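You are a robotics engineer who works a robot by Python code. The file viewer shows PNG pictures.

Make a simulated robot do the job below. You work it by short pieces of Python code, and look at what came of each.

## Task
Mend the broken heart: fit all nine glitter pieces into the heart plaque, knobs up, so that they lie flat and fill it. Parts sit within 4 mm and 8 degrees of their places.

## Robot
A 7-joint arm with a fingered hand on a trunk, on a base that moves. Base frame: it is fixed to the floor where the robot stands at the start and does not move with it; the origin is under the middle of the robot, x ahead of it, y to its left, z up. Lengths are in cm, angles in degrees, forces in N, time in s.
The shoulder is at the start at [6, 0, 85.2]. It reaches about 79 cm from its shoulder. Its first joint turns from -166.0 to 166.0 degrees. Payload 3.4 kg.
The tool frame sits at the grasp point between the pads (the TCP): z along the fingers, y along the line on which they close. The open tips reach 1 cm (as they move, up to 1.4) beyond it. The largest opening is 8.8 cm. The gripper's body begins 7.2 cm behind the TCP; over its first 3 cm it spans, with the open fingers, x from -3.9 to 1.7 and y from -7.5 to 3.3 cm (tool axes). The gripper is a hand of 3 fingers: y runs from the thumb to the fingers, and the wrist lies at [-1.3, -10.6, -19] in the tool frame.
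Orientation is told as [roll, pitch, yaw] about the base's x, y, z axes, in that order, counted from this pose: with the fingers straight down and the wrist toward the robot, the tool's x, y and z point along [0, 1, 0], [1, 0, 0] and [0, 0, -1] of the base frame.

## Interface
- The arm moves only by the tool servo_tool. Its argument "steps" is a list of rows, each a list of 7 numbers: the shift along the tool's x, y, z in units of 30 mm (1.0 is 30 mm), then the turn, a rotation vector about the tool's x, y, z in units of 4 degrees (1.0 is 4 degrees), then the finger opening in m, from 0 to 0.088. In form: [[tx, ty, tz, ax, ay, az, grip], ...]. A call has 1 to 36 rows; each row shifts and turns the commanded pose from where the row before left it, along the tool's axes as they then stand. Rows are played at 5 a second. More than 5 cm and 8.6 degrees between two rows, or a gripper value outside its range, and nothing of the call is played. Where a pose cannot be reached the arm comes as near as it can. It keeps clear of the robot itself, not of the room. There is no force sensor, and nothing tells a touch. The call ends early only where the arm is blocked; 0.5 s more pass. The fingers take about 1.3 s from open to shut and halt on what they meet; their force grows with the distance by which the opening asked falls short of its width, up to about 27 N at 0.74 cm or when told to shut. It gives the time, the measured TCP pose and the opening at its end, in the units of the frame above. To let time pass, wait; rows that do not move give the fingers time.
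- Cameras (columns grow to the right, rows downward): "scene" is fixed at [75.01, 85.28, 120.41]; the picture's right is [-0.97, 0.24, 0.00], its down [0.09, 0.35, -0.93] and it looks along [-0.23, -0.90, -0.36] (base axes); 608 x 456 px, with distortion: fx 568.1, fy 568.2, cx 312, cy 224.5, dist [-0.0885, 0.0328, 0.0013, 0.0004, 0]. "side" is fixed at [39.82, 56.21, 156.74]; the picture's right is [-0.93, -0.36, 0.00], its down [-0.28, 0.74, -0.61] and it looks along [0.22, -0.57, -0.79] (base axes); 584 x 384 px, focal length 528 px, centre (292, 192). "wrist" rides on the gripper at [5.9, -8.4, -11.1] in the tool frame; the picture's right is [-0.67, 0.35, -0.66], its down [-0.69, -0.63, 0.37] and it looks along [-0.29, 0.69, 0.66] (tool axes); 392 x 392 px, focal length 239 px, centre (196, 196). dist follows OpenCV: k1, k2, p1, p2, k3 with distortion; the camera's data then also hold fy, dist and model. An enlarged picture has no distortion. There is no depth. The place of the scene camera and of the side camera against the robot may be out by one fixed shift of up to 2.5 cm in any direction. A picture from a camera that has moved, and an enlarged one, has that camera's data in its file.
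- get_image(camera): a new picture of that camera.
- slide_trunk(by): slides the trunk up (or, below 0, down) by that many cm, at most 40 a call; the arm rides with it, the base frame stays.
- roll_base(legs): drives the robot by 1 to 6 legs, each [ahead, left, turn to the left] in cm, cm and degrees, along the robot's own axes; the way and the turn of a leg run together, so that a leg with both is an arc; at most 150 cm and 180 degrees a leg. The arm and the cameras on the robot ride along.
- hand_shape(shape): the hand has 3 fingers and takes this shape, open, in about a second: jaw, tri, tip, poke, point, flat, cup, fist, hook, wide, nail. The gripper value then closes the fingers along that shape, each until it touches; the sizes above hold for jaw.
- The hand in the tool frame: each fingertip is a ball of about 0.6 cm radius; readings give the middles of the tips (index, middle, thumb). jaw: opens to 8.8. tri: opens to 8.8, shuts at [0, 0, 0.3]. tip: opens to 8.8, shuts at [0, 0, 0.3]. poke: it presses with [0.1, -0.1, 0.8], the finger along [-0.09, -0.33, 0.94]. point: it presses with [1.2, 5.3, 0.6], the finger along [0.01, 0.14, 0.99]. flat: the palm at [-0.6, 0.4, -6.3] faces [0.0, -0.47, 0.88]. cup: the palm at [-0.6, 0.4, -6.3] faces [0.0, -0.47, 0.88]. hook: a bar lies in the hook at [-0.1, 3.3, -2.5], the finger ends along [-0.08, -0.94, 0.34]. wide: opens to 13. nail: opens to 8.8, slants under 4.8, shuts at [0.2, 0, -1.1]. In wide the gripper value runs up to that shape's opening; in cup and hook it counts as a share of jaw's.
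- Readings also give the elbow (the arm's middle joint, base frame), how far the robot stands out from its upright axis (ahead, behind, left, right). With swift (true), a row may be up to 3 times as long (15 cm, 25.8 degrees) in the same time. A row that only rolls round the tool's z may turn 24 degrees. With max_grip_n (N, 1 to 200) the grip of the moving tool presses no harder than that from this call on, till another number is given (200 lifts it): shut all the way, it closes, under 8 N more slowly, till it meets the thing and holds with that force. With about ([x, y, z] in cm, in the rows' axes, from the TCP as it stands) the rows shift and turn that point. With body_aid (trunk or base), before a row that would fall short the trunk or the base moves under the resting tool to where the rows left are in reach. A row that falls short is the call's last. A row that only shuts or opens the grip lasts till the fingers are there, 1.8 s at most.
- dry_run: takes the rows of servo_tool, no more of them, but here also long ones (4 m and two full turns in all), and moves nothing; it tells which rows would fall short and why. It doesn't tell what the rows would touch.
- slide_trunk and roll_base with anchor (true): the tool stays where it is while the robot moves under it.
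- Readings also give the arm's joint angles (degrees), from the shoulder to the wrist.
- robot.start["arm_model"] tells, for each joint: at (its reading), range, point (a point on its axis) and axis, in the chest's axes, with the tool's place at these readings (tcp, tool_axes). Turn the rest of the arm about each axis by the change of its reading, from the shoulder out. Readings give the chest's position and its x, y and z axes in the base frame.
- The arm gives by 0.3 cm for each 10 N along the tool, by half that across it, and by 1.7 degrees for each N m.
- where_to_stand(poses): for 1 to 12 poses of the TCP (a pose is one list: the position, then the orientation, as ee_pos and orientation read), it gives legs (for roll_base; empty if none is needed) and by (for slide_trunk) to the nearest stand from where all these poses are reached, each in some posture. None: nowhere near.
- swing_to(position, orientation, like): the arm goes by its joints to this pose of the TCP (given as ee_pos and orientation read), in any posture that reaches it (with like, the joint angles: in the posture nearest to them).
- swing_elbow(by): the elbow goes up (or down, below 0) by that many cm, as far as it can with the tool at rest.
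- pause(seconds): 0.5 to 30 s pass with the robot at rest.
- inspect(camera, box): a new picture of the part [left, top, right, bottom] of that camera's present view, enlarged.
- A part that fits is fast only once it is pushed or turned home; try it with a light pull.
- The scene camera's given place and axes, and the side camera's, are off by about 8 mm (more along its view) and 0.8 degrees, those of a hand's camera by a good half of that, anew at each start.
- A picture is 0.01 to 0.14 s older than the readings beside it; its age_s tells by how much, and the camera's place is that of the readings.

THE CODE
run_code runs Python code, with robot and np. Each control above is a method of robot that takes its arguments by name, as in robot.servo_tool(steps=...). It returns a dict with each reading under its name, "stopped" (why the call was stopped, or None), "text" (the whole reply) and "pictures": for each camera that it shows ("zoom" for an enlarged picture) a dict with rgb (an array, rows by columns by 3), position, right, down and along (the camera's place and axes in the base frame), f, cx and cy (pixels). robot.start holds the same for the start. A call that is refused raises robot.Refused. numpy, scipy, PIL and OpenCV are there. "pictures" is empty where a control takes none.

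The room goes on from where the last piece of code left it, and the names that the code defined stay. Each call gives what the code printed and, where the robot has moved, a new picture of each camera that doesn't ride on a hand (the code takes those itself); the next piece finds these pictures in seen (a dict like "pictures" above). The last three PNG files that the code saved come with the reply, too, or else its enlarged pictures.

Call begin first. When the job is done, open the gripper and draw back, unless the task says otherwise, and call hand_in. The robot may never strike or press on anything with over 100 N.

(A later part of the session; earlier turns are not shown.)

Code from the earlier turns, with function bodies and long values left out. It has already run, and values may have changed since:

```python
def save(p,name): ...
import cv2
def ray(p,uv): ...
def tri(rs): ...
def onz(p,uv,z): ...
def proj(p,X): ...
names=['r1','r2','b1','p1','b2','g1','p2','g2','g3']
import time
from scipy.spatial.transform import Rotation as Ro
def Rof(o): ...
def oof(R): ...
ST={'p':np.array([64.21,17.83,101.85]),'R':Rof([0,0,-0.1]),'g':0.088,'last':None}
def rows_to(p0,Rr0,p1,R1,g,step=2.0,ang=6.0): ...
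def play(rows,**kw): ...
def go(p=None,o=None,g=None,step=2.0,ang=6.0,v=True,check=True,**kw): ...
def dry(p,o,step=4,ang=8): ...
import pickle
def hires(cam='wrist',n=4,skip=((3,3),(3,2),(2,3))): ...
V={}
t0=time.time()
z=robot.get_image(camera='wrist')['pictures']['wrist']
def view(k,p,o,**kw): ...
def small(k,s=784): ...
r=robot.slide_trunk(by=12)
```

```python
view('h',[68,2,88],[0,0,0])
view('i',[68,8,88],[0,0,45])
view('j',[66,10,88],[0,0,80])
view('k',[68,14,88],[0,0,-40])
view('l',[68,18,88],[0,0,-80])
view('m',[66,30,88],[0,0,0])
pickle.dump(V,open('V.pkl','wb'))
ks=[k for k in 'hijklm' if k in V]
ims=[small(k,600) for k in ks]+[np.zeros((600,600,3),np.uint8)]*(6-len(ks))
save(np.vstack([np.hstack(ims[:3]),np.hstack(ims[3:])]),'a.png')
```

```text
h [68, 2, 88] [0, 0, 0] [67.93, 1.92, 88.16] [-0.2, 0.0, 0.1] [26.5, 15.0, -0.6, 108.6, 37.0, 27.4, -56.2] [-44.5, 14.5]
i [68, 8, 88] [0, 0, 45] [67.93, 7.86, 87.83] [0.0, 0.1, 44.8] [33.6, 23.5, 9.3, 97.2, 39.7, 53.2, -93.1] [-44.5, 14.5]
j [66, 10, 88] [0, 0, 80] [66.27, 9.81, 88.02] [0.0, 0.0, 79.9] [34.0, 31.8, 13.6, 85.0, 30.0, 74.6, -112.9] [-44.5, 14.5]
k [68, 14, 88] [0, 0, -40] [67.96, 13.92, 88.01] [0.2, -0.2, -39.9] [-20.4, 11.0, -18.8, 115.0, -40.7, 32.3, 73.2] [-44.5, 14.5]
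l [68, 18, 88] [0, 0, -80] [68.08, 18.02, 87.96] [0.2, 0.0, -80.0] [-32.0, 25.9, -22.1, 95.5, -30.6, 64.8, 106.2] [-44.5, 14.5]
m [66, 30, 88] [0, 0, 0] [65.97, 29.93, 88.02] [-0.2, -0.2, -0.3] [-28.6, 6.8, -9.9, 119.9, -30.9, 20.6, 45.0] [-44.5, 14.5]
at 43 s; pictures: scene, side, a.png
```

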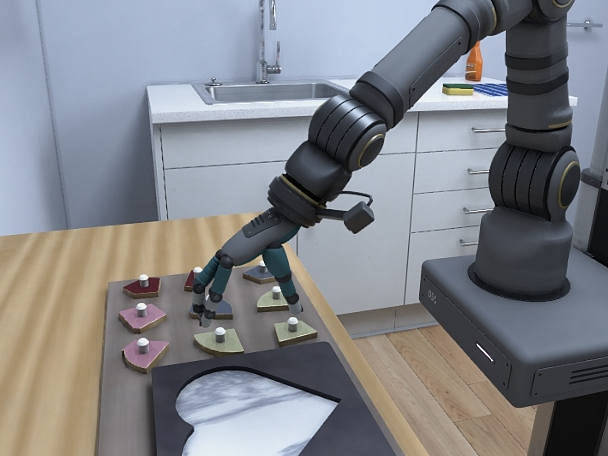

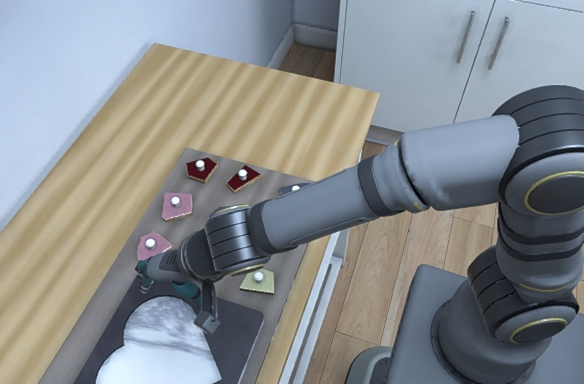

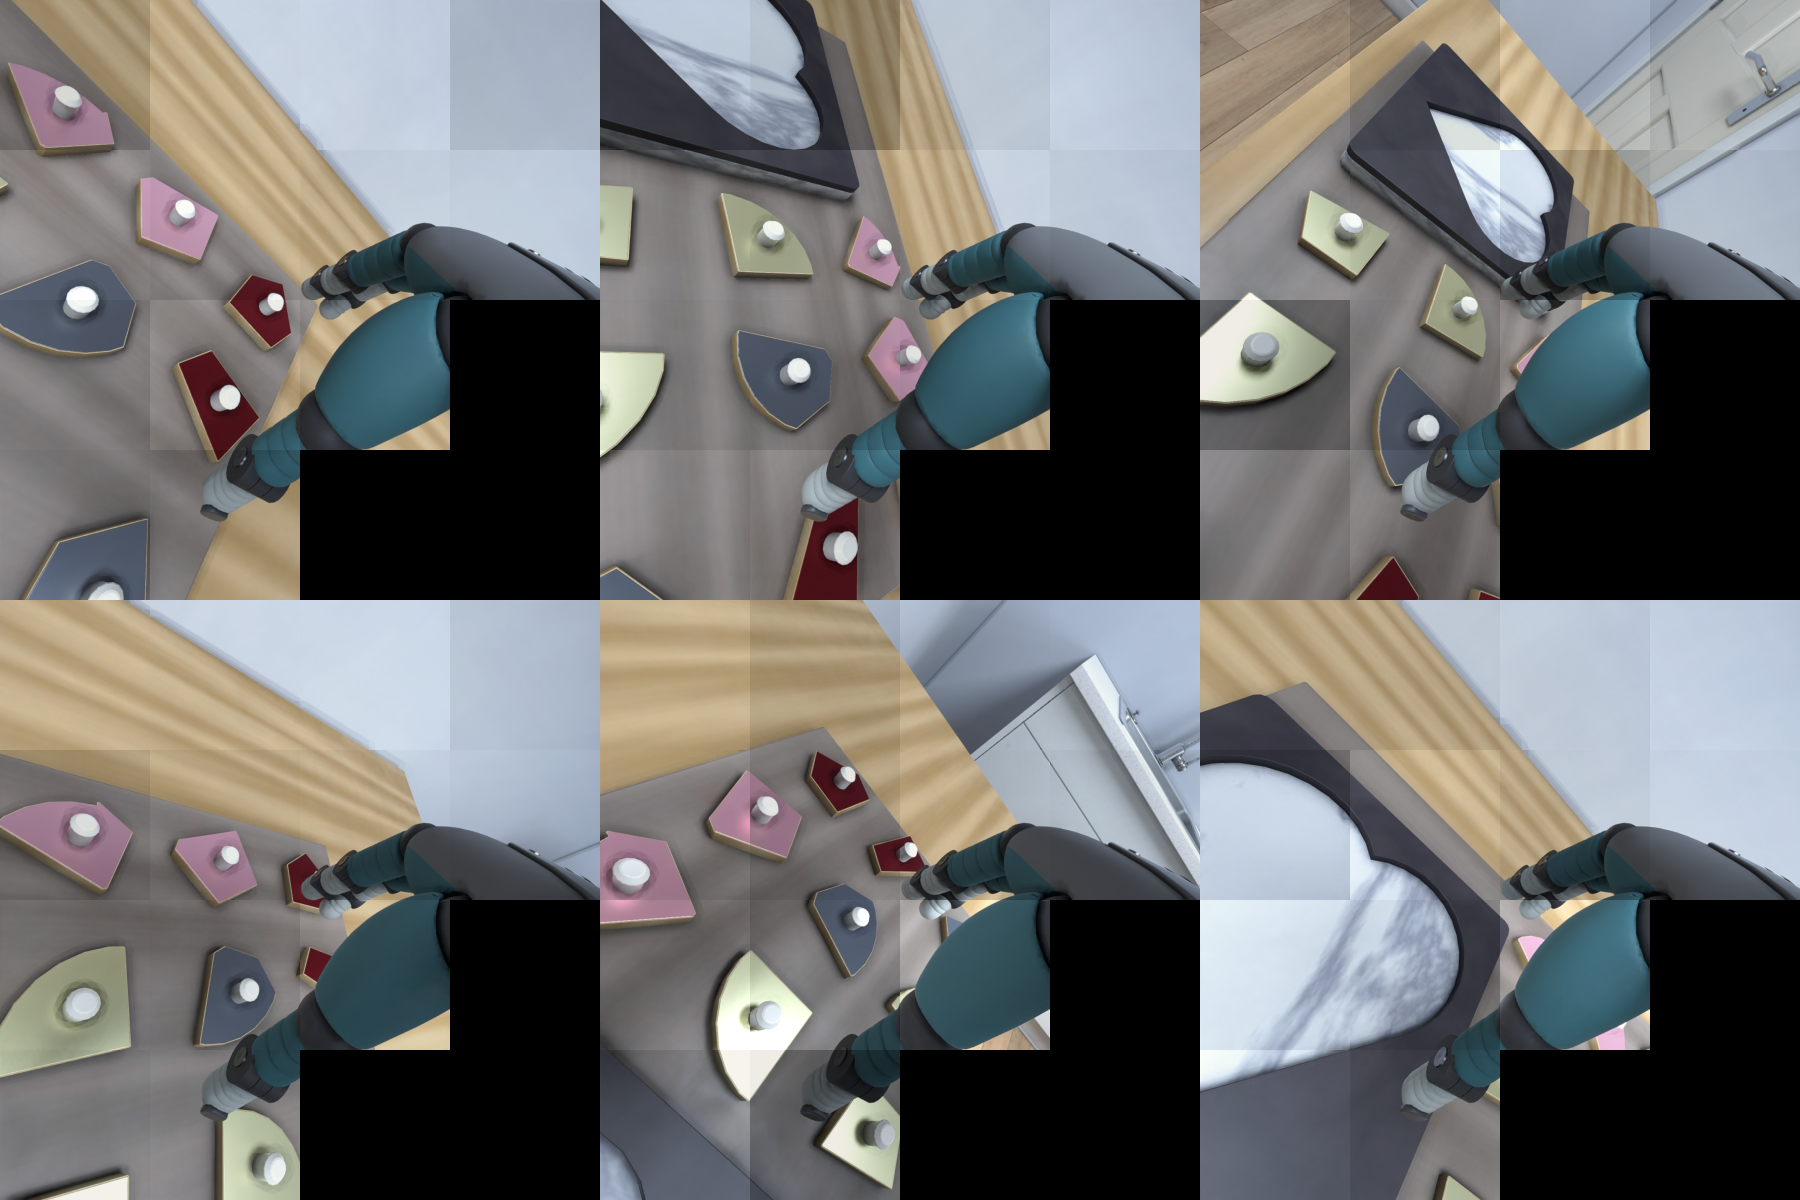

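```python
from scipy.optimize import least_squares
OB={}
def add(k,name,pts,s=1,off=(0,0)):
    for i,p in pts.items(): OB[(k,name+str(i))]=(np.array(p,float)-off)*s+(s-1)/2
add('a','p2_',{1:(341,193),2:(514,140),3:(500,29)})
add('a','p1_',{0:(582,248),1:(615,238),2:(796,341),3:(719,489),4:(569,432)})
add('a','b2_',{0:(230,622),1:(447,508),2:(487,520),3:(543,617),4:(509,721)})
add('a','r1_',{0:(783,613),1:(869,528),2:(962,552)})
add('a','r2_',{0:(628,765),1:(717,738),2:(809,904),3:(693,979)})
add('a','b1_',{0:(381,1063),1:(534,1058),2:(483,1288),3:(302,1184)})
add('a','g2_',{2:(267,321),1:(100,482)}); add('a','g1_',{0:(146,772),2:(141,1101)})
add('b','p1_',dict(enumerate([(141,86),(158,81),(255,135),(218,202),(136,172)])),2)
add('b','r1_',dict(enumerate([(253,263),(298,225),(346,238),(345,302),(305,325)])),2)
add('b','r2_',dict(enumerate([(171,333),(218,322),(269,408),(206,442)])),2)
add('b','b2_',{1:(68,204),2:(88,208),3:(123,261),4:(105,311)},2)
add('b','b1_',dict(enumerate([(33,481),(118,480),(90,598)])),2)
o=(784,0)
add('c','p2_',dict(enumerate([(1025,121),(1057,227),(1126,199),(1121,155)])),2,o)
add('c','p1_',dict(enumerate([(1152,241),(1166,237),(1237,273),(1207,337),(1146,314)])),2,o)
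add('c','g2_',dict(enumerate([(872,283),(965,350),(1029,282)])),2,o)
add('c','b2_',dict(enumerate([(1014,406),(1099,352),(1115,357),(1136,398),(1121,441)])),2,o)
add('c','g1_',dict(enumerate([(981,466),(903,535),(978,599)])),2,o)
add('c','g3_',dict(enumerate([(817,362),(885,427),(827,478)])),2,o)
o=(0,784)
add('d','p2_',dict(enumerate([(395,1031),(417,1121),(475,1096),(473,1056)])),2,o)
add('d','g2_',dict(enumerate([(271,1184),(343,1238)])),2,o)
add('d','g3_',dict(enumerate([(226,1256),(278,1308),(232,1357),(169,1343)])),2,o)
o=(784,784)
add('g','p2_',dict(enumerate([(1043,1026),(1071,1118),(1132,1091),(1127,1052)])),2,o)
add('g','g2_',dict(enumerate([(904,1181),(988,1238),(1047,1170)])),2,o)
add('g','g3_',dict(enumerate([(850,1259),(914,1311),(859,1368)])),2,o)
add('g','g1_',dict(enumerate([(1003,1345),(929,1417),(1000,1474)])),2,o)
add('g','b2_',dict(enumerate([(1033,1284),(1110,1230),(1124,1233),(1143,1270),(1130,1311)])),2,o)
s=1568/600
add('h','p2_',{0:(9,63),1:(42,147),2:(114,143),3:(107,113)},s)
add('h','p1_',dict(enumerate([(142,179),(153,177),(218,215),(202,260),(142,235)])),s)
add('h','r1_',dict(enumerate([(230,302),(251,275),(281,283),(291,332),(271,348)])),s)
add('h','r2_',dict(enumerate([(179,363),(212,351),(258,417),(219,460)])),s)
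add('h','b2_',{1:(91,260),2:(109,265),3:(135,303),4:(123,346)},s)
add('h','b1_',{0:(59,541),1:(147,519)},s)
o=(600,0)
add('i','g2_',dict(enumerate([(722,194),(736,272),(812,274)])),s,o)
add('i','b2_',{0:(739,331),1:(823,342),3:(829,398),4:(797,428)},s,o)
add('i','p2_',{0:(863,216),1:(848,259),2:(893,285)},s,o)
o=(1200,0)
add('j','g3_',{0:(1388,236),1:(1357,271),2:(1304,233),3:(1311,191)},s,o)
add('j','g1_',{0:(1335,353),1:(1250,293)},s,o)
add('j','g2_',{0:(1446,265),1:(1427,319),2:(1484,356)},s,o)
o=(0,600)
add('k','p2_',{1:(107,887),2:(132,831),3:(98,802)},s,o)
add('k','p1_',{0:(175,846),1:(181,838),2:(237,830),3:(257,884),4:(217,902)},s,o)
add('k','g2_',{1:(130,1046),2:(124,946)},s,o)
add('k','b2_',{0:(200,1044),1:(213,952),3:(260,959),4:(275,992)},s,o)
o=(600,600)
add('l','p1_',{2:(747,770),3:(802,818),4:(786,856),0:(714,830)},s,o)
add('l','g2_',{2:(751,951),1:(811,1013),0:(747,1100)},s,o)
add('l','b2_',{0:(851,975),1:(814,901),3:(846,883)},s,o)
# nominal hand-eye
def camR(p): return np.stack([p['right'],p['down'],p['along']],1)
def orth(M):
    u,_,vt=np.linalg.svd(M);return u@vt
Rs=[];ts=[]
for k,v in V.items():
    Rt=Rof(v['ori']);Rs.append(Rt.T@camR(v));ts.append(Rt.T@(v['position']-v['ee']))
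HR0=orth(np.mean(Rs,0));Ht0=np.mean(ts,0);print(HR0,Ht0,np.std(ts,0))
def toolpose(v):
    Rt=orth(camR(v))@HR0.T
    return np.array(v['position'])-Rt@Ht0,Rt
keys=sorted({k for k,_ in OB});pn=sorted({n for _,n in OB})
def mk(pt,Rt,he,f=955.0):
    Rc=Rt@HR0@Ro.from_rotvec(he[3:6]).as_matrix()
    return dict(position=pt+Rt@(Ht0+he[:3]),right=Rc[:,0],down=Rc[:,1],along=Rc[:,2],f=f,cx=783.5,cy=783.5)
def cams(x):
    he=x[:6];C={}
    for i,k in enumerate(keys):
        pt,Rt=toolpose(V[k]);d=x[8+6*i:14+6*i]
        C[k]=mk(pt+d[:3],Ro.from_rotvec(d[3:]).as_matrix()@Rt,he,955*(1+x[6]))
    return C
def res(x):
    C=cams(x);P=x[8+6*len(keys):].reshape(-1,2);r=[]
    for (k,n),uv in OB.items(): r+=list((proj(C[k],[*P[pn.index(n)],x[7]])[0]-uv)/2.0)
    d=x[8:8+6*len(keys)].reshape(-1,6)
    return np.r_[r,(d[:,:3]/0.08).ravel(),(d[:,3:]/np.radians(.15)).ravel(),x[:3]/.5,x[3:6]/np.radians(.6),x[6]/.01]
P0=[]
for n in pn:
    P0.append(np.mean([onz(V[k],uv,76.8)[:2] for (k,m),uv in OB.items() if m==n],0))
x0=np.r_[np.zeros(7),76.8,np.zeros(6*len(keys)),np.ravel(P0)]
sol=least_squares(res,x0,loss='soft_l1');x=sol.x
np.set_printoptions(precision=3)
print('he',x[:3],np.degrees(x[3:6]),'f',x[6],'z',x[7])
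cov=np.linalg.inv(sol.jac.T@sol.jac);print(np.sqrt(np.diag(cov))[:8])
d=x[8:8+6*len(keys)].reshape(-1,6)
for k,e in zip(keys,d): print(k,e[:3],np.degrees(e[3:]))
rr=res(x)[:2*len(OB)].reshape(-1,2)*2;print('rms',np.sqrt((rr**2).mean()))
for (kn,e) in zip(OB,rr):
    if np.linalg.norm(e)>4: print(kn,e)
PT=dict(zip(pn,x[8+6*len(keys):].reshape(-1,2)));C=cams(x);HE=x[:6].copy();ZT=x[7];FF=955*(1+x[6])
save(cv2.resize(V['a']['rgb'][480:780,200:580],None,fx=3,fy=3,interpolation=cv2.INTER_CUBIC),'a.png')
```

```text
[[-0.67 -0.69 -0.29]
 [ 0.35 -0.63  0.69]
 [-0.66  0.37  0.66]] [  5.87  -8.36 -11.02] [0.08 0.13 0.1 ]
he [-0.286  0.204 -0.103] [ 0.279 -0.44   0.136] f -0.0007070835070478489 z 78.08011903536202
[0.108 0.131 0.159 0.004 0.003 0.004 0.006 0.134]
a [-0.013 -0.038  0.1  ] [ 0.004 -0.017  0.04 ]
b [ 0.008 -0.002 -0.015] [ 0.006 -0.005 -0.101]
c [ 0.019 -0.016 -0.019] [-0.     0.018  0.03 ]
d [0.008 0.031 0.005] [ 0.023 -0.01   0.051]
g [-0.019  0.009 -0.053] [-0.009  0.059  0.052]
h [ 0.009 -0.008  0.011] [ 0.015 -0.057 -0.067]
i [-0.069 -0.046  0.014] [ 0.045  0.054 -0.215]
j [ 0.066  0.095 -0.015] [ 0.04  -0.007 -0.033]
k [-0.074  0.111 -0.003] [0.005 0.063 0.07 ]
l [ 0.052 -0.106  0.004] [ 0.007 -0.012  0.11 ]
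rms 2.3193782204592597
('b', 'r2_2') [-0.607 -4.08 ]
('b', 'b2_2') [6.515 6.308]
('c', 'p1_4') [1.075 7.291]
('c', 'b2_4') [ 0.976 -4.354]
('d', 'p2_1') [4.155 3.886]
('g', 'g3_1') [-1.239  4.216]
('g', 'b2_4') [ 2.566 -4.356]
('h', 'p1_3') [-4.849 -1.959]
('h', 'r1_3') [ 0.827 -6.719]
('h', 'b2_3') [2.187 3.65 ]
('i', 'g2_1') [ 5.829 -3.314]
('i', 'b2_1') [ 2.144 14.416]
('i', 'b2_3') [-0.394  7.116]
('i', 'p2_1') [ 0.309 13.922]
('j', 'g3_0') [ 4.889 -3.668]
('j', 'g3_1') [-0.357  7.102]
('j', 'g3_2') [-1.357  8.4  ]
('j', 'g1_0') [ 3.684 -4.007]
('j', 'g2_1') [-1.48   7.473]
('k', 'p2_1') [-7.804  2.117]
('k', 'p1_0') [0.348 4.782]
('k', 'p1_1') [-4.382  0.49 ]
('k', 'b2_3') [-4.518 -2.904]
('l', 'p1_3') [-0.323 -6.276]
('l', 'b2_1') [-2.451  5.986]
at 43 s; pictures: a.png
```

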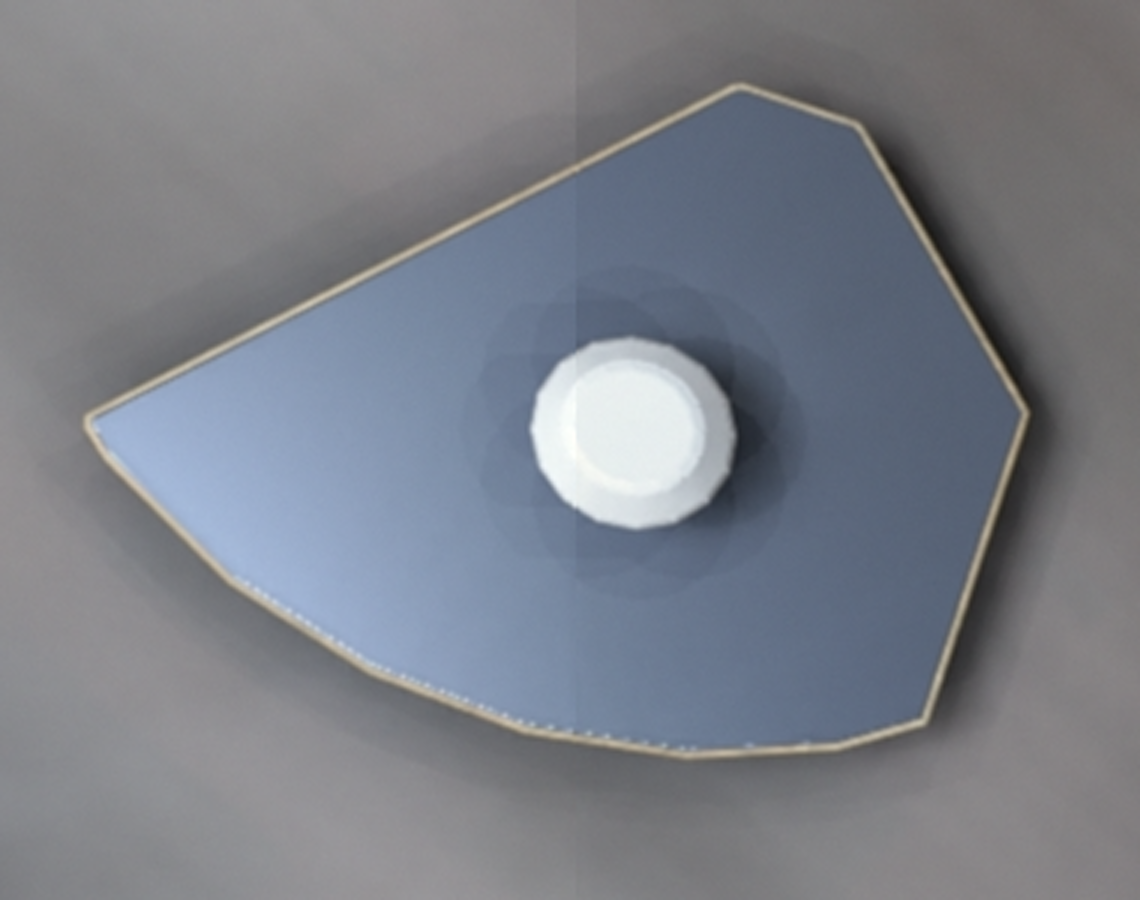

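```python
for k in V:
    if k not in C: C[k]=mk(*toolpose(V[k]),HE,FF)
def ortho(cam,img,x0,x1,y0,y1,z,s=40):
    # picture: up = +x, left = +y
    xs=x1-(np.arange(int(round((x1-x0)*s)))+.5)/s; ys=y1-(np.arange(int(round((y1-y0)*s)))+.5)/s
    Y,X=np.meshgrid(ys,xs)
    uv=proj(cam,np.stack([X.ravel(),Y.ravel(),np.full(X.size,z)],1)).reshape(*X.shape,2).astype(np.float32)
    return cv2.remap(img,uv[...,0],uv[...,1],cv2.INTER_CUBIC)
best=dict(r1='b',r2='a',b1='a',p1='a',b2='a',g1='c',p2='c',g2='g',g3='d')
cen={n:np.mean([v for m,v in PT.items() if m.startswith(n)],0) for n in names}
print(cen)
T=[]
for n in names:
    c=np.round(cen[n]);k=best[n]
    im=ortho(C[k],V[k]['rgb'],c[0]-5,c[0]+5,c[1]-5,c[1]+5,ZT,50).copy()
    cv2.putText(im,f'{n} {c}',(5,20),0,.6,(255,255,0),1)
    T.append(im)
save(np.vstack([np.hstack(T[i:i+3]) for i in (0,3,6)]),'a.png')
# heart notch and tip
print(V['f']['ee'])
save(small('f'),'c.png')
save(ortho(C['e'],V['e']['rgb'],54,84,22,52,78.9,40),'b.png')
```

```text
{'r1': array([78.563,  0.841]), 'r2': array([70.212,  0.284]), 'b1': array([59.583,  0.546]), 'p1': array([78.737, 10.627]), 'b2': array([70.083,  9.798]), 'g1': array([58.758,  9.998]), 'p2': array([78.542, 19.082]), 'g2': array([68.162, 18.567]), 'g3': array([58.806, 18.652])}
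[67.99 27.76 94.88]
at 43 s; pictures: a.png, c.png, b.png
```

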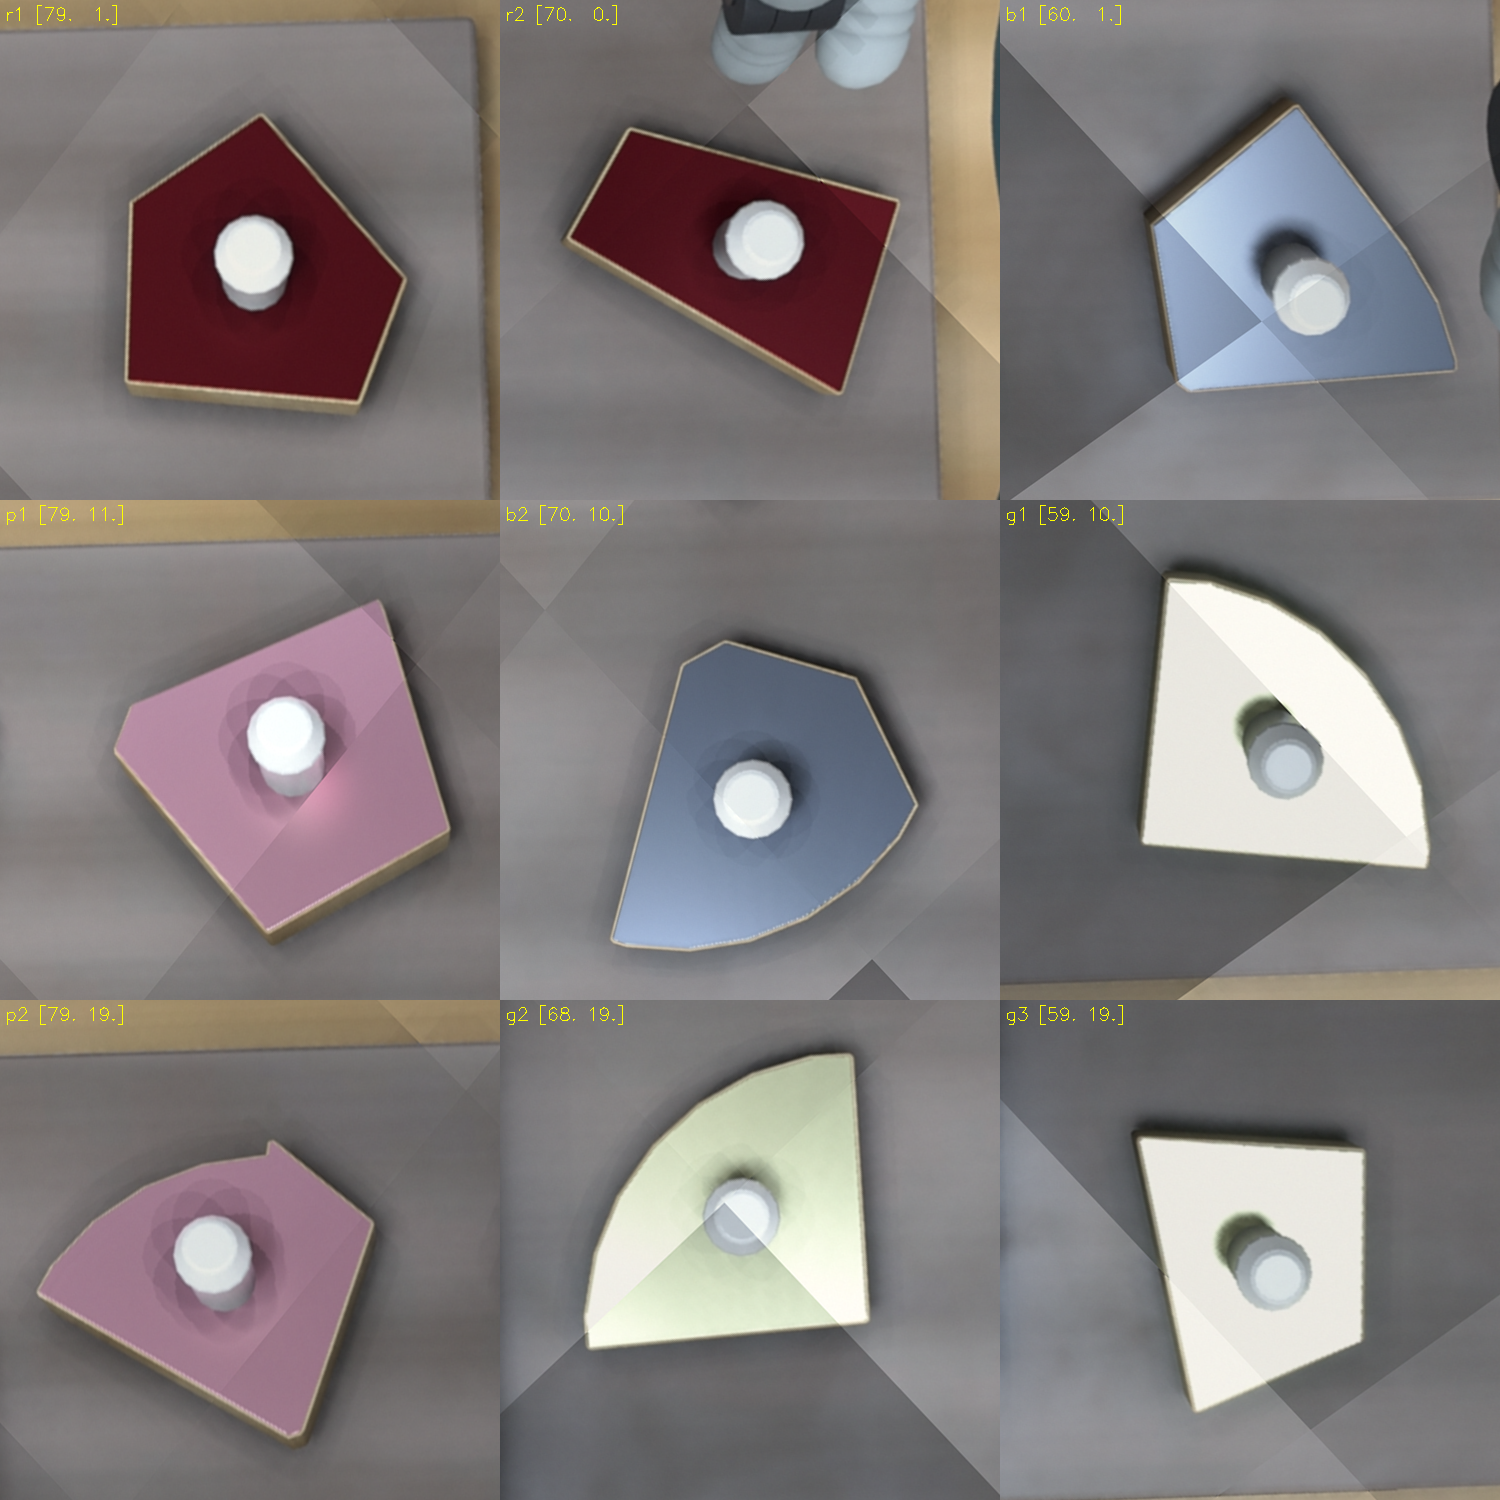

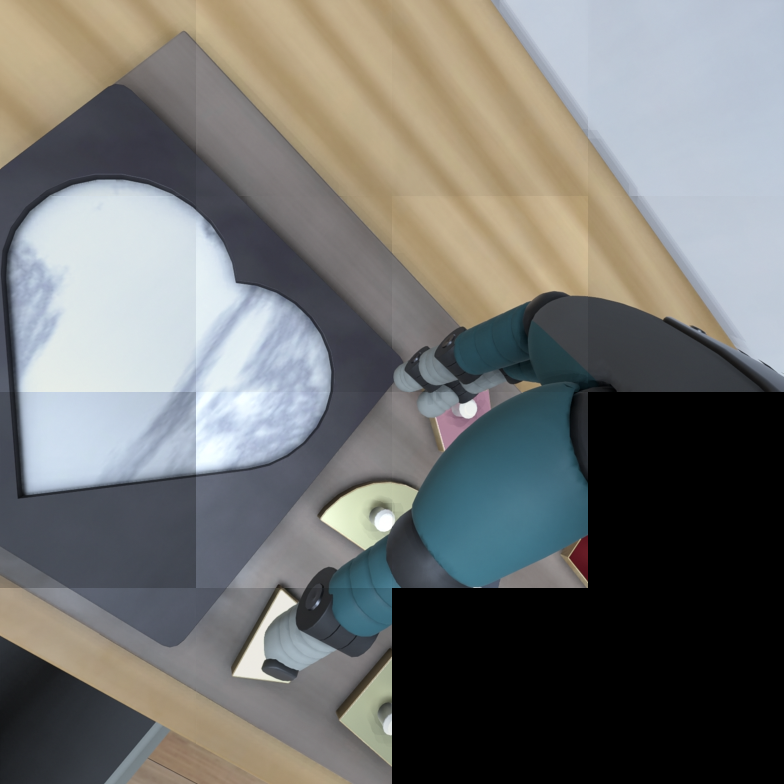

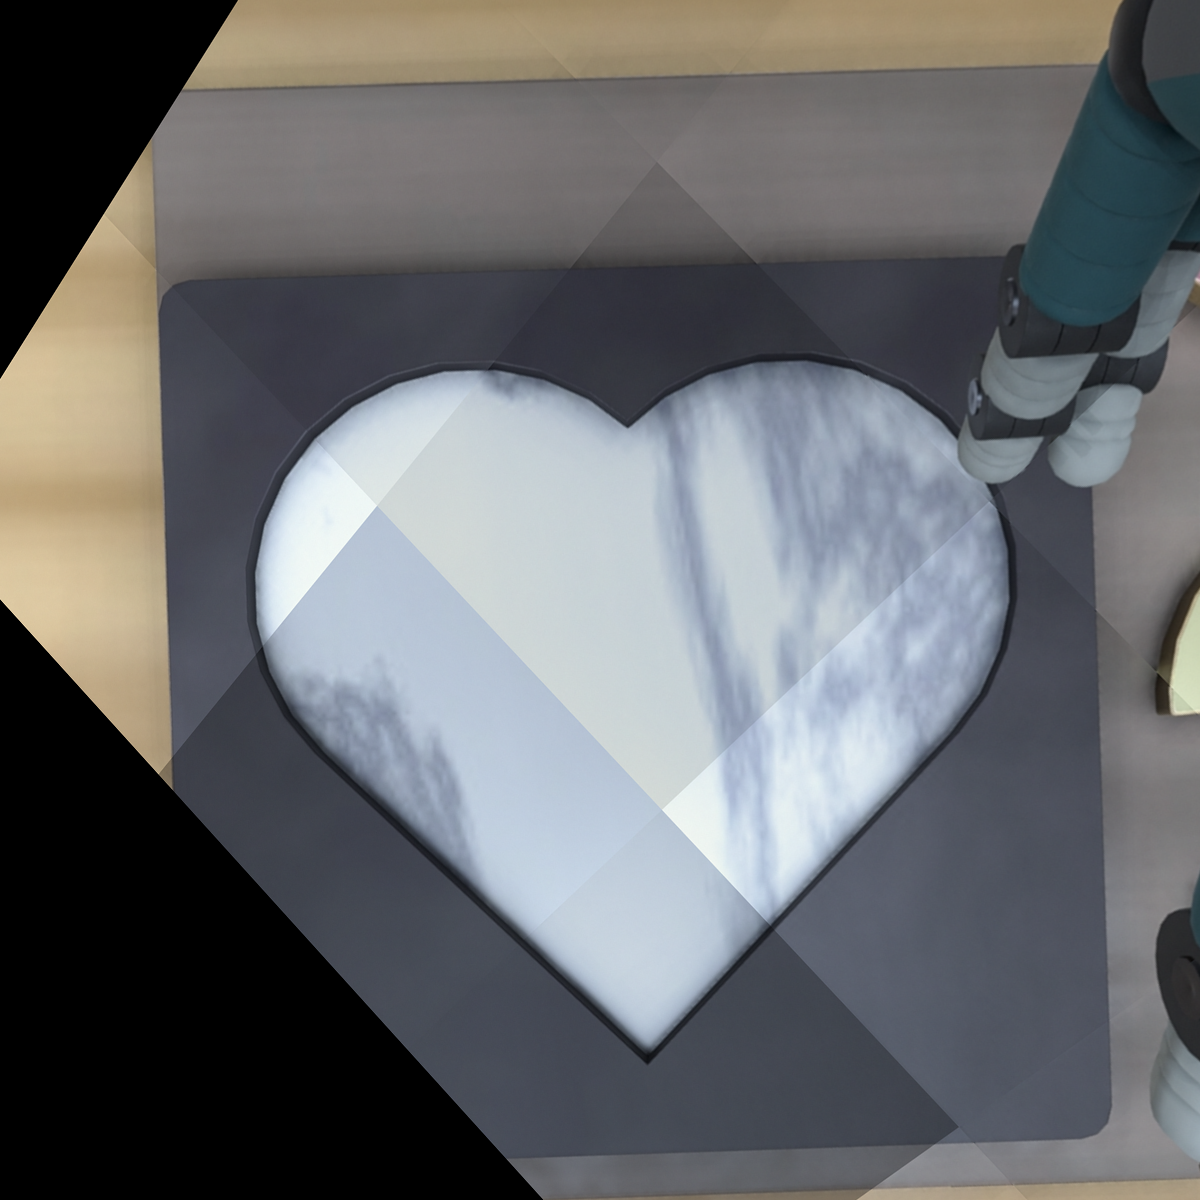

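```python
from scipy.ndimage import map_coordinates, gaussian_filter
px=dict(r1=[(262,114),(406,278),(360,403),(126,381),(131,202)],
r2=[(130,128),(399,202),(341,393),(67,238)],
b1=[(297,104),(405,245),(438,300),(457,370),(186,391),(176,380),(153,225)],
p1=[(380,100),(450,330),(269,432),(115,251),(131,206)],
b2=[(182,164),(225,141),(357,178),(417,304),(400,335),(358,382),(306,418),(250,440),(190,450),(111,441)],
g1=[(167,78),(212,82),(270,102),(322,133),(366,175),(400,227),(421,285),(428,345),(427,367),(141,343)],
p2=[(272,141),(374,223),(303,432),(290,437),(38,294),(52,268),(92,222),(143,186),(203,164),(266,154)],
g2=[(353,54),(369,322),(88,349),(85,316),(94,255),(117,196),(152,146),(198,104),(252,74),(310,56)],
g3=[(138,136),(365,150),(362,341),(196,412)])
def area(P): return .5*np.sum(P[:,0]*np.roll(P[:,1],-1)-P[:,1]*np.roll(P[:,0],-1))
POLY={}
for n in names:
    c=np.round(cen[n]);a=np.array(px[n],float)
    P=np.stack([c[0]+5-(a[:,1]+.5)/50,c[1]+5-(a[:,0]+.5)/50],1)
    if area(P)<0:P=P[::-1]
    POLY[n]=P.copy()
print({n:round(area(P),1) for n,P in POLY.items()})
def rot2(a):
    a=np.radians(a);return np.array([[np.cos(a),-np.sin(a)],[np.sin(a),np.cos(a)]])
def heart(h,N=30):
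    cx,cy,th,R,a,L=h  # origin between lobe centres, tip at -L
    d=np.hypot(L,a);phi=np.arctan2(-a,-L)%(2*np.pi)-np.arccos(R/d)  # tangent point angle on left lobe
    t0=-np.arcsin(a/R)
    t=np.linspace(t0,phi,N+1)
    left=np.stack([R*np.cos(t),a+R*np.sin(t)],1)
    right=left[::-1]*[1,-1]
    P=np.vstack([left,[[-L,0]],right[:-1]])
    return P@rot2(th).T+[cx,cy]
H0=np.array([84-586/40,52-632/40,-1.8,5.75,3.85,11.95])
print(area(heart(H0)))
# hand mask
hm=np.zeros((1568,1568),np.uint8)
cv2.fillPoly(hm,[np.array([(775,760),(800,710),(905,640),(1100,570),(1300,600),(1568,730),(1568,1568),(784,1568),(784,1290),(720,1330),(590,1375),(510,1350),(515,1260),(600,1160),(760,1060),(815,980),(860,880),(820,830)])],1)
for b in (392,784,1176): hm[b-4:b+4,:]=1;hm[:,b-4:b+4]=1
hm[:6]=1;hm[-6:]=1;hm[:,:6]=1;hm[:,-6:]=1
def lum(img): return gaussian_filter(img.astype(np.float32)@np.array([.4,.45,.15],np.float32),.6)
GR={k:lum(v['rgb']) for k,v in V.items()}
def edges(cam,G,P,zfun,w,mask=None,sp=.15,trim=.1,thr=3,sign=-1):
    out=[];n=len(P)
    for i in range(n):
        a,b=P[i],P[(i+1)%n];L=np.linalg.norm(b-a);m=max(1,int((L-2*trim)/sp))
        t=(trim+(np.arange(m)+.5)*(L-2*trim)/m)/L if L>2*trim else np.array([.5])
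        nn=np.array([b[1]-a[1],a[0]-b[0]])/L
        zi,z=zfun(a,nn)
        X=np.c_[a+t[:,None]*(b-a),np.full(len(t),z)]
        if np.any((X-cam['position'])@cam['along']<3): continue
        uv=proj(cam,X);e=np.diff(proj(cam,[[*a,z],[*b,z]]),axis=0)[0];e/=np.linalg.norm(e)
        no=np.array([e[1],-e[0]])
        if (proj(cam,X[:1]+[*(nn*.05),0])[0]-uv[0])@no<0:no=-no
        s=np.arange(-w-1,w+1.01,.25)
        for q in uv:
            ends=np.round([q-no*(w+1),q,q+no*(w+1)]).astype(int)
            if ends.min()<2 or ends[:,0].max()>G.shape[1]-3 or ends[:,1].max()>G.shape[0]-3: continue
            pts=q+s[:,None]*no
            if mask is not None and mask[np.round(pts[:,1]).astype(int),np.round(pts[:,0]).astype(int)].any(): continue
            pr=np.mean([map_coordinates(G,[(pts+e*d)[:,1],(pts+e*d)[:,0]],order=1) for d in (-1.5,0,1.5)],0)
            g=sign*(pr[8:]-pr[:-8])/2;j=np.argmax(g)
            if j==0 or j==len(g)-1 or g[j]<thr: continue
            dj=.5*(g[j-1]-g[j+1])/(g[j-1]-2*g[j]+g[j+1]-1e-9)
            out.append((i,zi,*(q+no*(s[4+j]+dj*.25))))
    return np.array(out).reshape(-1,4)
def eres(cam,P,Z,E):
    i=E[:,0].astype(int);z=np.asarray(Z)[E[:,1].astype(int)]
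    a=proj(cam,np.c_[P[i],z]);b=proj(cam,np.c_[P[(i+1)%len(P)],z])
    e=b-a;e/=np.linalg.norm(e,axis=1)[:,None];d=E[:,2:]-a
    return e[:,0]*d[:,1]-e[:,1]*d[:,0]
# rough heights of the recess from the notch and the tip
print('notch',tri([ray(C['e'],(614,521)),ray(C['d'],(168*2,(900-784)*2)),ray(C['m'],((1371-1200)*1568/600,(858-600)*1568/600)),ray(C['f'],(236*2,282*2))]))
print('tip',tri([ray(C['e'],(199,953)),ray(C['j'],((1428-1200)*1568/600,101*1568/600)),ray(C['f'],(18*2,497*2))]))
print('corner mat',tri([ray(C['a'],(441,1390)),ray(C['b'],(71*2,656*2)),ray(C['c'],((1089-784)*2,714*2))]))
```

```text
{'r1': np.float64(22.8), 'r2': np.float64(19.1), 'b1': np.float64(22.4), 'p1': np.float64(25.9), 'b2': np.float64(25.5), 'g1': np.float64(24.1), 'p2': np.float64(22.8), 'g2': np.float64(24.7), 'g3': np.float64(18.7)}
228.66721479516036
notch (array([73.328, 36.31 , 78.55 ]), [0.09, 0.08, 0.05, 0.02])
tip (array([57.478, 35.802, 79.316]), [0.06, 0.08, 0.02])
corner mat (array([54.59 , -4.561, 76.991]), [0.04, 0.01, 0.02])
at 43 s; pictures: none, as the robot has not moved
```

```python
allk=sorted(V)
TP={k:toolpose(V[k]) for k in allk}
nv=[len(POLY[n]) for n in names];iv=np.r_[0,np.cumsum(nv)]
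def unpack(x):
    he=x[:6];f=955*(1+x[6]);Z=x[7:10];h=x[10:16];d=x[16:16+6*len(allk)].reshape(-1,6);PP=x[16+6*len(allk):].reshape(-1,2)
    Cc={k:mk(TP[k][0]+e[:3],Ro.from_rotvec(e[3:]).as_matrix()@TP[k][1],he,f) for k,e in zip(allk,d)}
    return he,Z,h,d,Cc,{n:PP[iv[i]:iv[i+1]] for i,n in enumerate(names)}
dd=np.zeros((len(allk),6))
for k,e in zip(keys,d): dd[allk.index(k)]=e
X=np.r_[HE,0,ZT,78.5,79.3,H0,dd.ravel(),np.vstack([POLY[n] for n in names]).ravel()]
PP0=X[16+6*len(allk):].copy()
def collect(X,w):
    he,Z,h,d,Cc,PO=unpack(X);E={}
    for k in allk:
        cam=Cc[k]
        for n in names:
            e=edges(cam,GR[k],PO[n],lambda a,nn:(0,Z[0]),w,hm,sp=.25)
            if len(e): E[k,n]=e
        e=edges(cam,GR[k],heart(h),lambda a,nn:(1,Z[1]) if (cam['position'][:2]-a)@nn<0 else (2,Z[2]),w*1.5,hm,sp=.25,trim=.15,thr=6)
        if len(e): E[k,'H']=e
    return E
def res2(X,E,parts=False):
    he,Z,h,d,Cc,PO=unpack(X);PO['H']=heart(h)
    r={kn:eres(Cc[kn[0]],PO[kn[1]],Z,e) for kn,e in E.items()}
    if parts: return r
    r=np.concatenate(list(r.values()));r=np.sign(r)*np.sqrt(np.log1p((r/1.0)**2))*.5
    return np.r_[r,(d[:,:3]/0.08).ravel(),(d[:,3:]/np.radians(.12)).ravel(),he[:3]/.5,he[3:]/np.radians(.6),X[6]/.001,(X[16+6*len(allk):]-PP0)/.1]
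t0=time.time()
for w in (7,5,3,2.5):
    E=collect(X,w);s2=least_squares(res2,X,args=(E,),max_nfev=8,x_scale='jac');X=s2.x
    rr=np.concatenate(list(res2(X,E,True).values()));print(w,len(rr),np.median(abs(rr)),time.time()-t0)
he,Z,h,d2,C,PO=unpack(X)
print('he',he[:3],np.degrees(he[3:]),X[6],'Z',Z,'h',h)
print(np.sqrt(np.diag(np.linalg.inv(s2.jac.T@s2.jac)))[:16])
rp=res2(X,E,True)
for k,e in zip(allk,d2): print(k,e[:3],np.degrees(e[3:]),{n:(len(r),round(float(np.median(abs(r))),1)) for (kk,n),r in rp.items() if kk==k})
```

```text
7 3731 0.20439652400342823 34.10435366630554
5 3993 0.20284659233484525 63.61320734024048
3 4007 0.19290441860798158 95.34354567527771
2.5 4039 0.1922042535321502 126.82704401016235
he [-0.165  0.193  0.034] [ 0.167 -0.133  0.114] 0.0003649538667387973 Z [77.962 78.556 79.161] h [69.229 36.079  1.889  5.577  3.921 11.811]
[0.034 0.041 0.083 0.001 0.001 0.001 0.001 0.082 0.086 0.083 0.031 0.033 0.083 0.012 0.011 0.026]
a [ 0.015 -0.02   0.086] [-0.016  0.017  0.018] {'r1': (41, 0.1), 'r2': (63, 0.1), 'b1': (64, 0.3), 'p1': (69, 0.2), 'b2': (66, 0.2), 'g1': (42, 0.5), 'p2': (44, 0.2), 'g2': (42, 0.1)}
b [ 0.034 -0.015  0.057] [-0.005  0.019 -0.036] {'r1': (70, 0.2), 'r2': (61, 0.1), 'b1': (50, 0.4), 'p1': (70, 0.2), 'b2': (49, 0.3), 'p2': (23, 0.1)}
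c [ 0.035  0.006 -0.052] [-0.045 -0.012  0.034] {'r2': (15, 0.4), 'b1': (13, 0.6), 'p1': (74, 0.1), 'b2': (64, 0.1), 'g1': (63, 0.3), 'p2': (65, 0.1), 'g2': (65, 0.3), 'g3': (42, 0.4), 'H': (19, 0.4)}
d [ 0.038  0.028 -0.081] [ 0.044 -0.019  0.041] {'b2': (11, 0.1), 'g1': (2, 0.8), 'p2': (49, 0.2), 'g2': (63, 0.2), 'g3': (58, 0.6), 'H': (68, 0.2)}
e [-0.085 -0.058 -0.016] [-0.039  0.061  0.039] {'g2': (6, 0.2), 'H': (130, 0.2)}
f [-0.018 -0.009  0.038] [-0.023  0.047  0.087] {'g1': (39, 0.1), 'g2': (33, 0.2), 'g3': (26, 0.4), 'H': (136, 0.2)}
g [-0.057 -0.011 -0.138] [ 0.117 -0.013 -0.006] {'b1': (43, 0.2), 'p1': (38, 0.2), 'b2': (68, 0.2), 'g1': (62, 0.4), 'p2': (67, 0.1), 'g2': (62, 0.2), 'g3': (55, 0.4), 'H': (29, 0.4)}
h [-0.036 -0.002  0.016] [-0.002 -0.02  -0.039] {'r1': (42, 0.2), 'r2': (56, 0.1), 'b1': (27, 0.2), 'p1': (74, 0.2), 'b2': (58, 0.2), 'p2': (63, 0.1), 'g2': (2, 0.3)}
i [-0.047 -0.008 -0.064] [ 0.042  0.026 -0.052] {'r2': (24, 0.1), 'b1': (9, 0.1), 'p1': (46, 0.1), 'b2': (62, 0.1), 'g1': (24, 0.1), 'p2': (59, 0.2), 'g2': (67, 0.3), 'g3': (21, 0.2), 'H': (70, 0.2)}
j [ 0.098  0.181 -0.038] [ 0.005 -0.039 -0.031] {'r1': (6, 0.5), 'r2': (17, 0.4), 'b2': (44, 0.4), 'g1': (48, 0.5), 'g2': (66, 0.2), 'g3': (62, 0.7), 'H': (124, 0.1)}
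k [-0.124  0.192  0.084] [ 0.032  0.007 -0.049] {'r1': (24, 0.3), 'r2': (16, 0.4), 'p1': (64, 0.1), 'b2': (50, 0.2), 'g1': (24, 1.0), 'p2': (65, 0.1), 'g2': (56, 0.2), 'g3': (14, 0.3)}
l [ 0.052 -0.012  0.055] [-0.057 -0.101 -0.032] {'r1': (45, 0.2), 'r2': (40, 0.3), 'p1': (71, 0.2), 'b2': (50, 0.1), 'p2': (36, 0.1), 'g2': (64, 0.2), 'g3': (32, 0.4), 'H': (5, 1.9)}
m [ 0.056 -0.004  0.053] [-0.042 -0.008  0.047] {'p2': (8, 0.4), 'g3': (12, 0.2), 'H': (73, 0.2)}
at 43 s; pictures: none, as the robot has not moved
```

```python
HE=he.copy();FF=955*(1+X[6]);ZT,ZF,ZR=Z;HH=h.copy();HP=heart(HH)
def centroid(P):
    Q=np.roll(P,-1,0);c=P[:,0]*Q[:,1]-P[:,1]*Q[:,0];return ((P+Q)*c[:,None]).sum(0)/(3*c.sum())
CEN={n:centroid(PO[n]) for n in names};SH={n:PO[n]-CEN[n] for n in names}
for n in names: print(n,CEN[n],round(area(PO[n]),2),np.linalg.norm(np.roll(PO[n],-1,0)-PO[n],axis=1).round(2))
print(area(HP),sum(area(PO[n]) for n in names))
def place(n,q): return SH[n]@rot2(q[2]).T+q[:2]
sc_=20
def ras(P):
    m=np.zeros((440,440),np.uint8);cv2.fillPoly(m,[np.round(((P-[56,25])*sc_)*16).astype(np.int32)],1,shift=4);return m
HM=ras(HP)
# notch piece
P=SH['p2'];e1=P-np.roll(P,1,0);e2=np.roll(P,-1,0)-P;inn=np.argmin((e1[:,0]*e2[:,1]-e1[:,1]*e2[:,0])/np.linalg.norm(e1,axis=1)/np.linalg.norm(e2,axis=1))
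bs=[]
for a in np.arange(-180,180,1.):
    t=HP[0]-rot2(a)@P[inn]+[-.1,0];q=np.r_[t,a];m=ras(place('p2',q));bs.append(((m>HM).sum(),tuple(q)))
bs.sort();print(bs[:25:3])
good=[b[1] for b in bs if b[0]<=bs[0][0]+3];q0=np.mean(good,0);print(q0)
sols=[]
def dfs(pl,occ,cost):
    if len(pl)==9: sols.append((cost,dict(pl)));return
    cand=[]
    for m,qm in pl.items():
        A=place(m,qm)
        for i in range(len(A)):
            a,b=A[i],A[(i+1)%len(A)];L=np.linalg.norm(b-a)
            if L<2: continue
            no=np.array([b[1]-a[1],a[0]-b[0]])/L
            for n in names:
                if n in pl: continue
                B=SH[n]
                for j in range(len(B)):
                    c,d=B[j],B[(j+1)%len(B)];M=np.linalg.norm(d-c)
                    if abs(M-L)>.4: continue
                    an=np.degrees(np.arctan2(*(a-b)[::-1])-np.arctan2(*(d-c)[::-1]))
                    t=(a+b)/2+no*.15-rot2(an)@((c+d)/2);q=np.r_[t,(an+180)%360-180]
                    mk_=ras(place(n,q));ov=(mk_&occ).sum()/sc_**2
                    if ov<.9: cand.append((ov+abs(M-L),n,q,mk_))
    cand.sort(key=lambda c:c[0])
    for c,n,q,mk_ in cand[:3]:
        if len(sols)>30 or time.time()-t0>60: return
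        dfs({**pl,n:q},occ|mk_,cost+c)
t0=time.time();dfs({'p2':q0},(1-HM)|ras(place('p2',q0)),0)
sols.sort(key=lambda s:s[0]);print(len(sols),[round(s[0],2) for s in sols[:10]])
def drawsol(pl,name='a.png'):
    im=np.full((1100,1100,3),255,np.uint8);f=lambda P:np.round(np.stack([47-P[:,1],78-P[:,0]],1)*50*16).astype(np.int32)
    cv2.polylines(im,[f(HP)],True,(0,0,0),1,cv2.LINE_AA,4)
    for n,q in pl.items():
        cv2.polylines(im,[f(place(n,q))],True,(255,0,0),1,cv2.LINE_AA,4);cv2.putText(im,f'{n} {q[2]:.0f}',tuple(int(t) for t in f(q[None,:2])[0]//16-[30,0]),0,.7,(0,0,255),2)
    save(im,name)
if sols: drawsol(sols[0][1]);print(sols[0][1])
```

```text
r1 [78.454  0.864] 23.75 [3.67 4.74 2.73 4.46 3.23]
r2 [70.059  0.093] 20.19 [6.41 4.16 5.68 2.61]
b1 [59.496  0.165] 22.95 [3.17 0.32 5.52 1.5  1.28 3.58 3.82]
p1 [78.669 10.127] 26.56 [0.99 4.79 4.24 4.87 5.46]
b2 [68.939  9.822] 26.03 [1.62 1.26 1.21 1.27 1.26 0.73 2.83 2.73 1.02 5.8 ]
g1 [59.22   9.522] 24.05 [5.72 0.43 1.2  1.24 1.24 1.25 1.21 1.23 0.91 5.33]
p2 [78.386 19.473] 23.16 [1.25 1.26 1.24 1.22 0.61 5.82 0.31 4.46 2.67 0.37]
g2 [68.649 19.158] 24.76 [1.21 1.24 1.22 1.24 1.24 1.25 0.65 5.68 5.39 0.88]
g3 [58.913 18.835] 18.61 [3.59 3.85 4.53 5.62]
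221.25166234921346 210.0587254557298
[(np.int64(0), (np.float64(70.70452809555454), np.float64(37.29326268969486), np.float64(-7.0))), (np.int64(0), (np.float64(70.76449481706778), np.float64(37.416781805066954), np.float64(-10.0))), (np.int64(0), (np.float64(70.8308438472906), np.float64(37.53699322607114), np.float64(-13.0))), (np.int64(0), (np.float64(70.903393328143), np.float64(37.65356746155823), np.float64(-16.0))), (np.int64(0), (np.float64(70.98194440654082), np.float64(37.766184989651734), np.float64(-19.0))), (np.int64(0), (np.float64(71.0662817794382), np.float64(37.87453713353509), np.float64(-22.0))), (np.int64(0), (np.float64(71.15617428395825), np.float64(37.97832690751339), np.float64(-25.0))), (np.int64(0), (np.float64(71.25137553099442), np.float64(38.07726983103049), np.float64(-28.0))), (np.int64(0), (np.float64(71.35162458054594), np.float64(38.17109470841047), np.float64(-31.0)))]
[ 71.127  37.824 -22.   ]
0 []
at 43 s; pictures: none, as the robot has not moved
```

```python
q0=np.array(min(good,key=lambda g:g[2]));print(q0)
sols=[];t0=time.time();dfs({'p2':q0},(1-HM)|ras(place('p2',q0)),0)
sols.sort(key=lambda s:s[0]);print(len(sols),[round(s[0],2) for s in sols[:40]])
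if sols: drawsol(sols[0][1]);print(sols[0][1])
else: drawsol({'p2':q0})
```

```text
[ 71.919  38.555 -46.   ]
31 [np.float64(1.53), np.float64(1.53), np.float64(1.53), np.float64(1.53), np.float64(1.53), np.float64(1.53), np.float64(1.53), np.float64(1.7), np.float64(1.7), np.float64(1.7), np.float64(1.7), np.float64(1.71), np.float64(1.71), np.float64(1.71), np.float64(1.71), np.float64(1.71), np.float64(1.73), np.float64(1.73), np.float64(1.73), np.float64(1.73), np.float64(1.73), np.float64(1.73), np.float64(1.73), np.float64(1.73), np.float64(1.73), np.float64(1.74), np.float64(1.74), np.float64(1.74), np.float64(1.8), np.float64(1.8), np.float64(1.8)]
{'p2': array([ 71.919,  38.555, -46.   ]), 'r1': array([67.455, 36.403, 74.14 ]), 'b2': array([ 72.208,  32.761, 159.572]), 'g1': array([ 70.585,  42.922, 109.125]), 'b1': array([  66.004,   41.674, -170.355]), 'g3': array([ 62.772,  38.102, 140.623]), 'r2': array([61.055, 34.775, 77.259]), 'g2': array([  69.625,   28.854, -130.269]), 'p1': array([ 65.508,  31.673, -60.275])}
at 43 s; pictures: a.png
```

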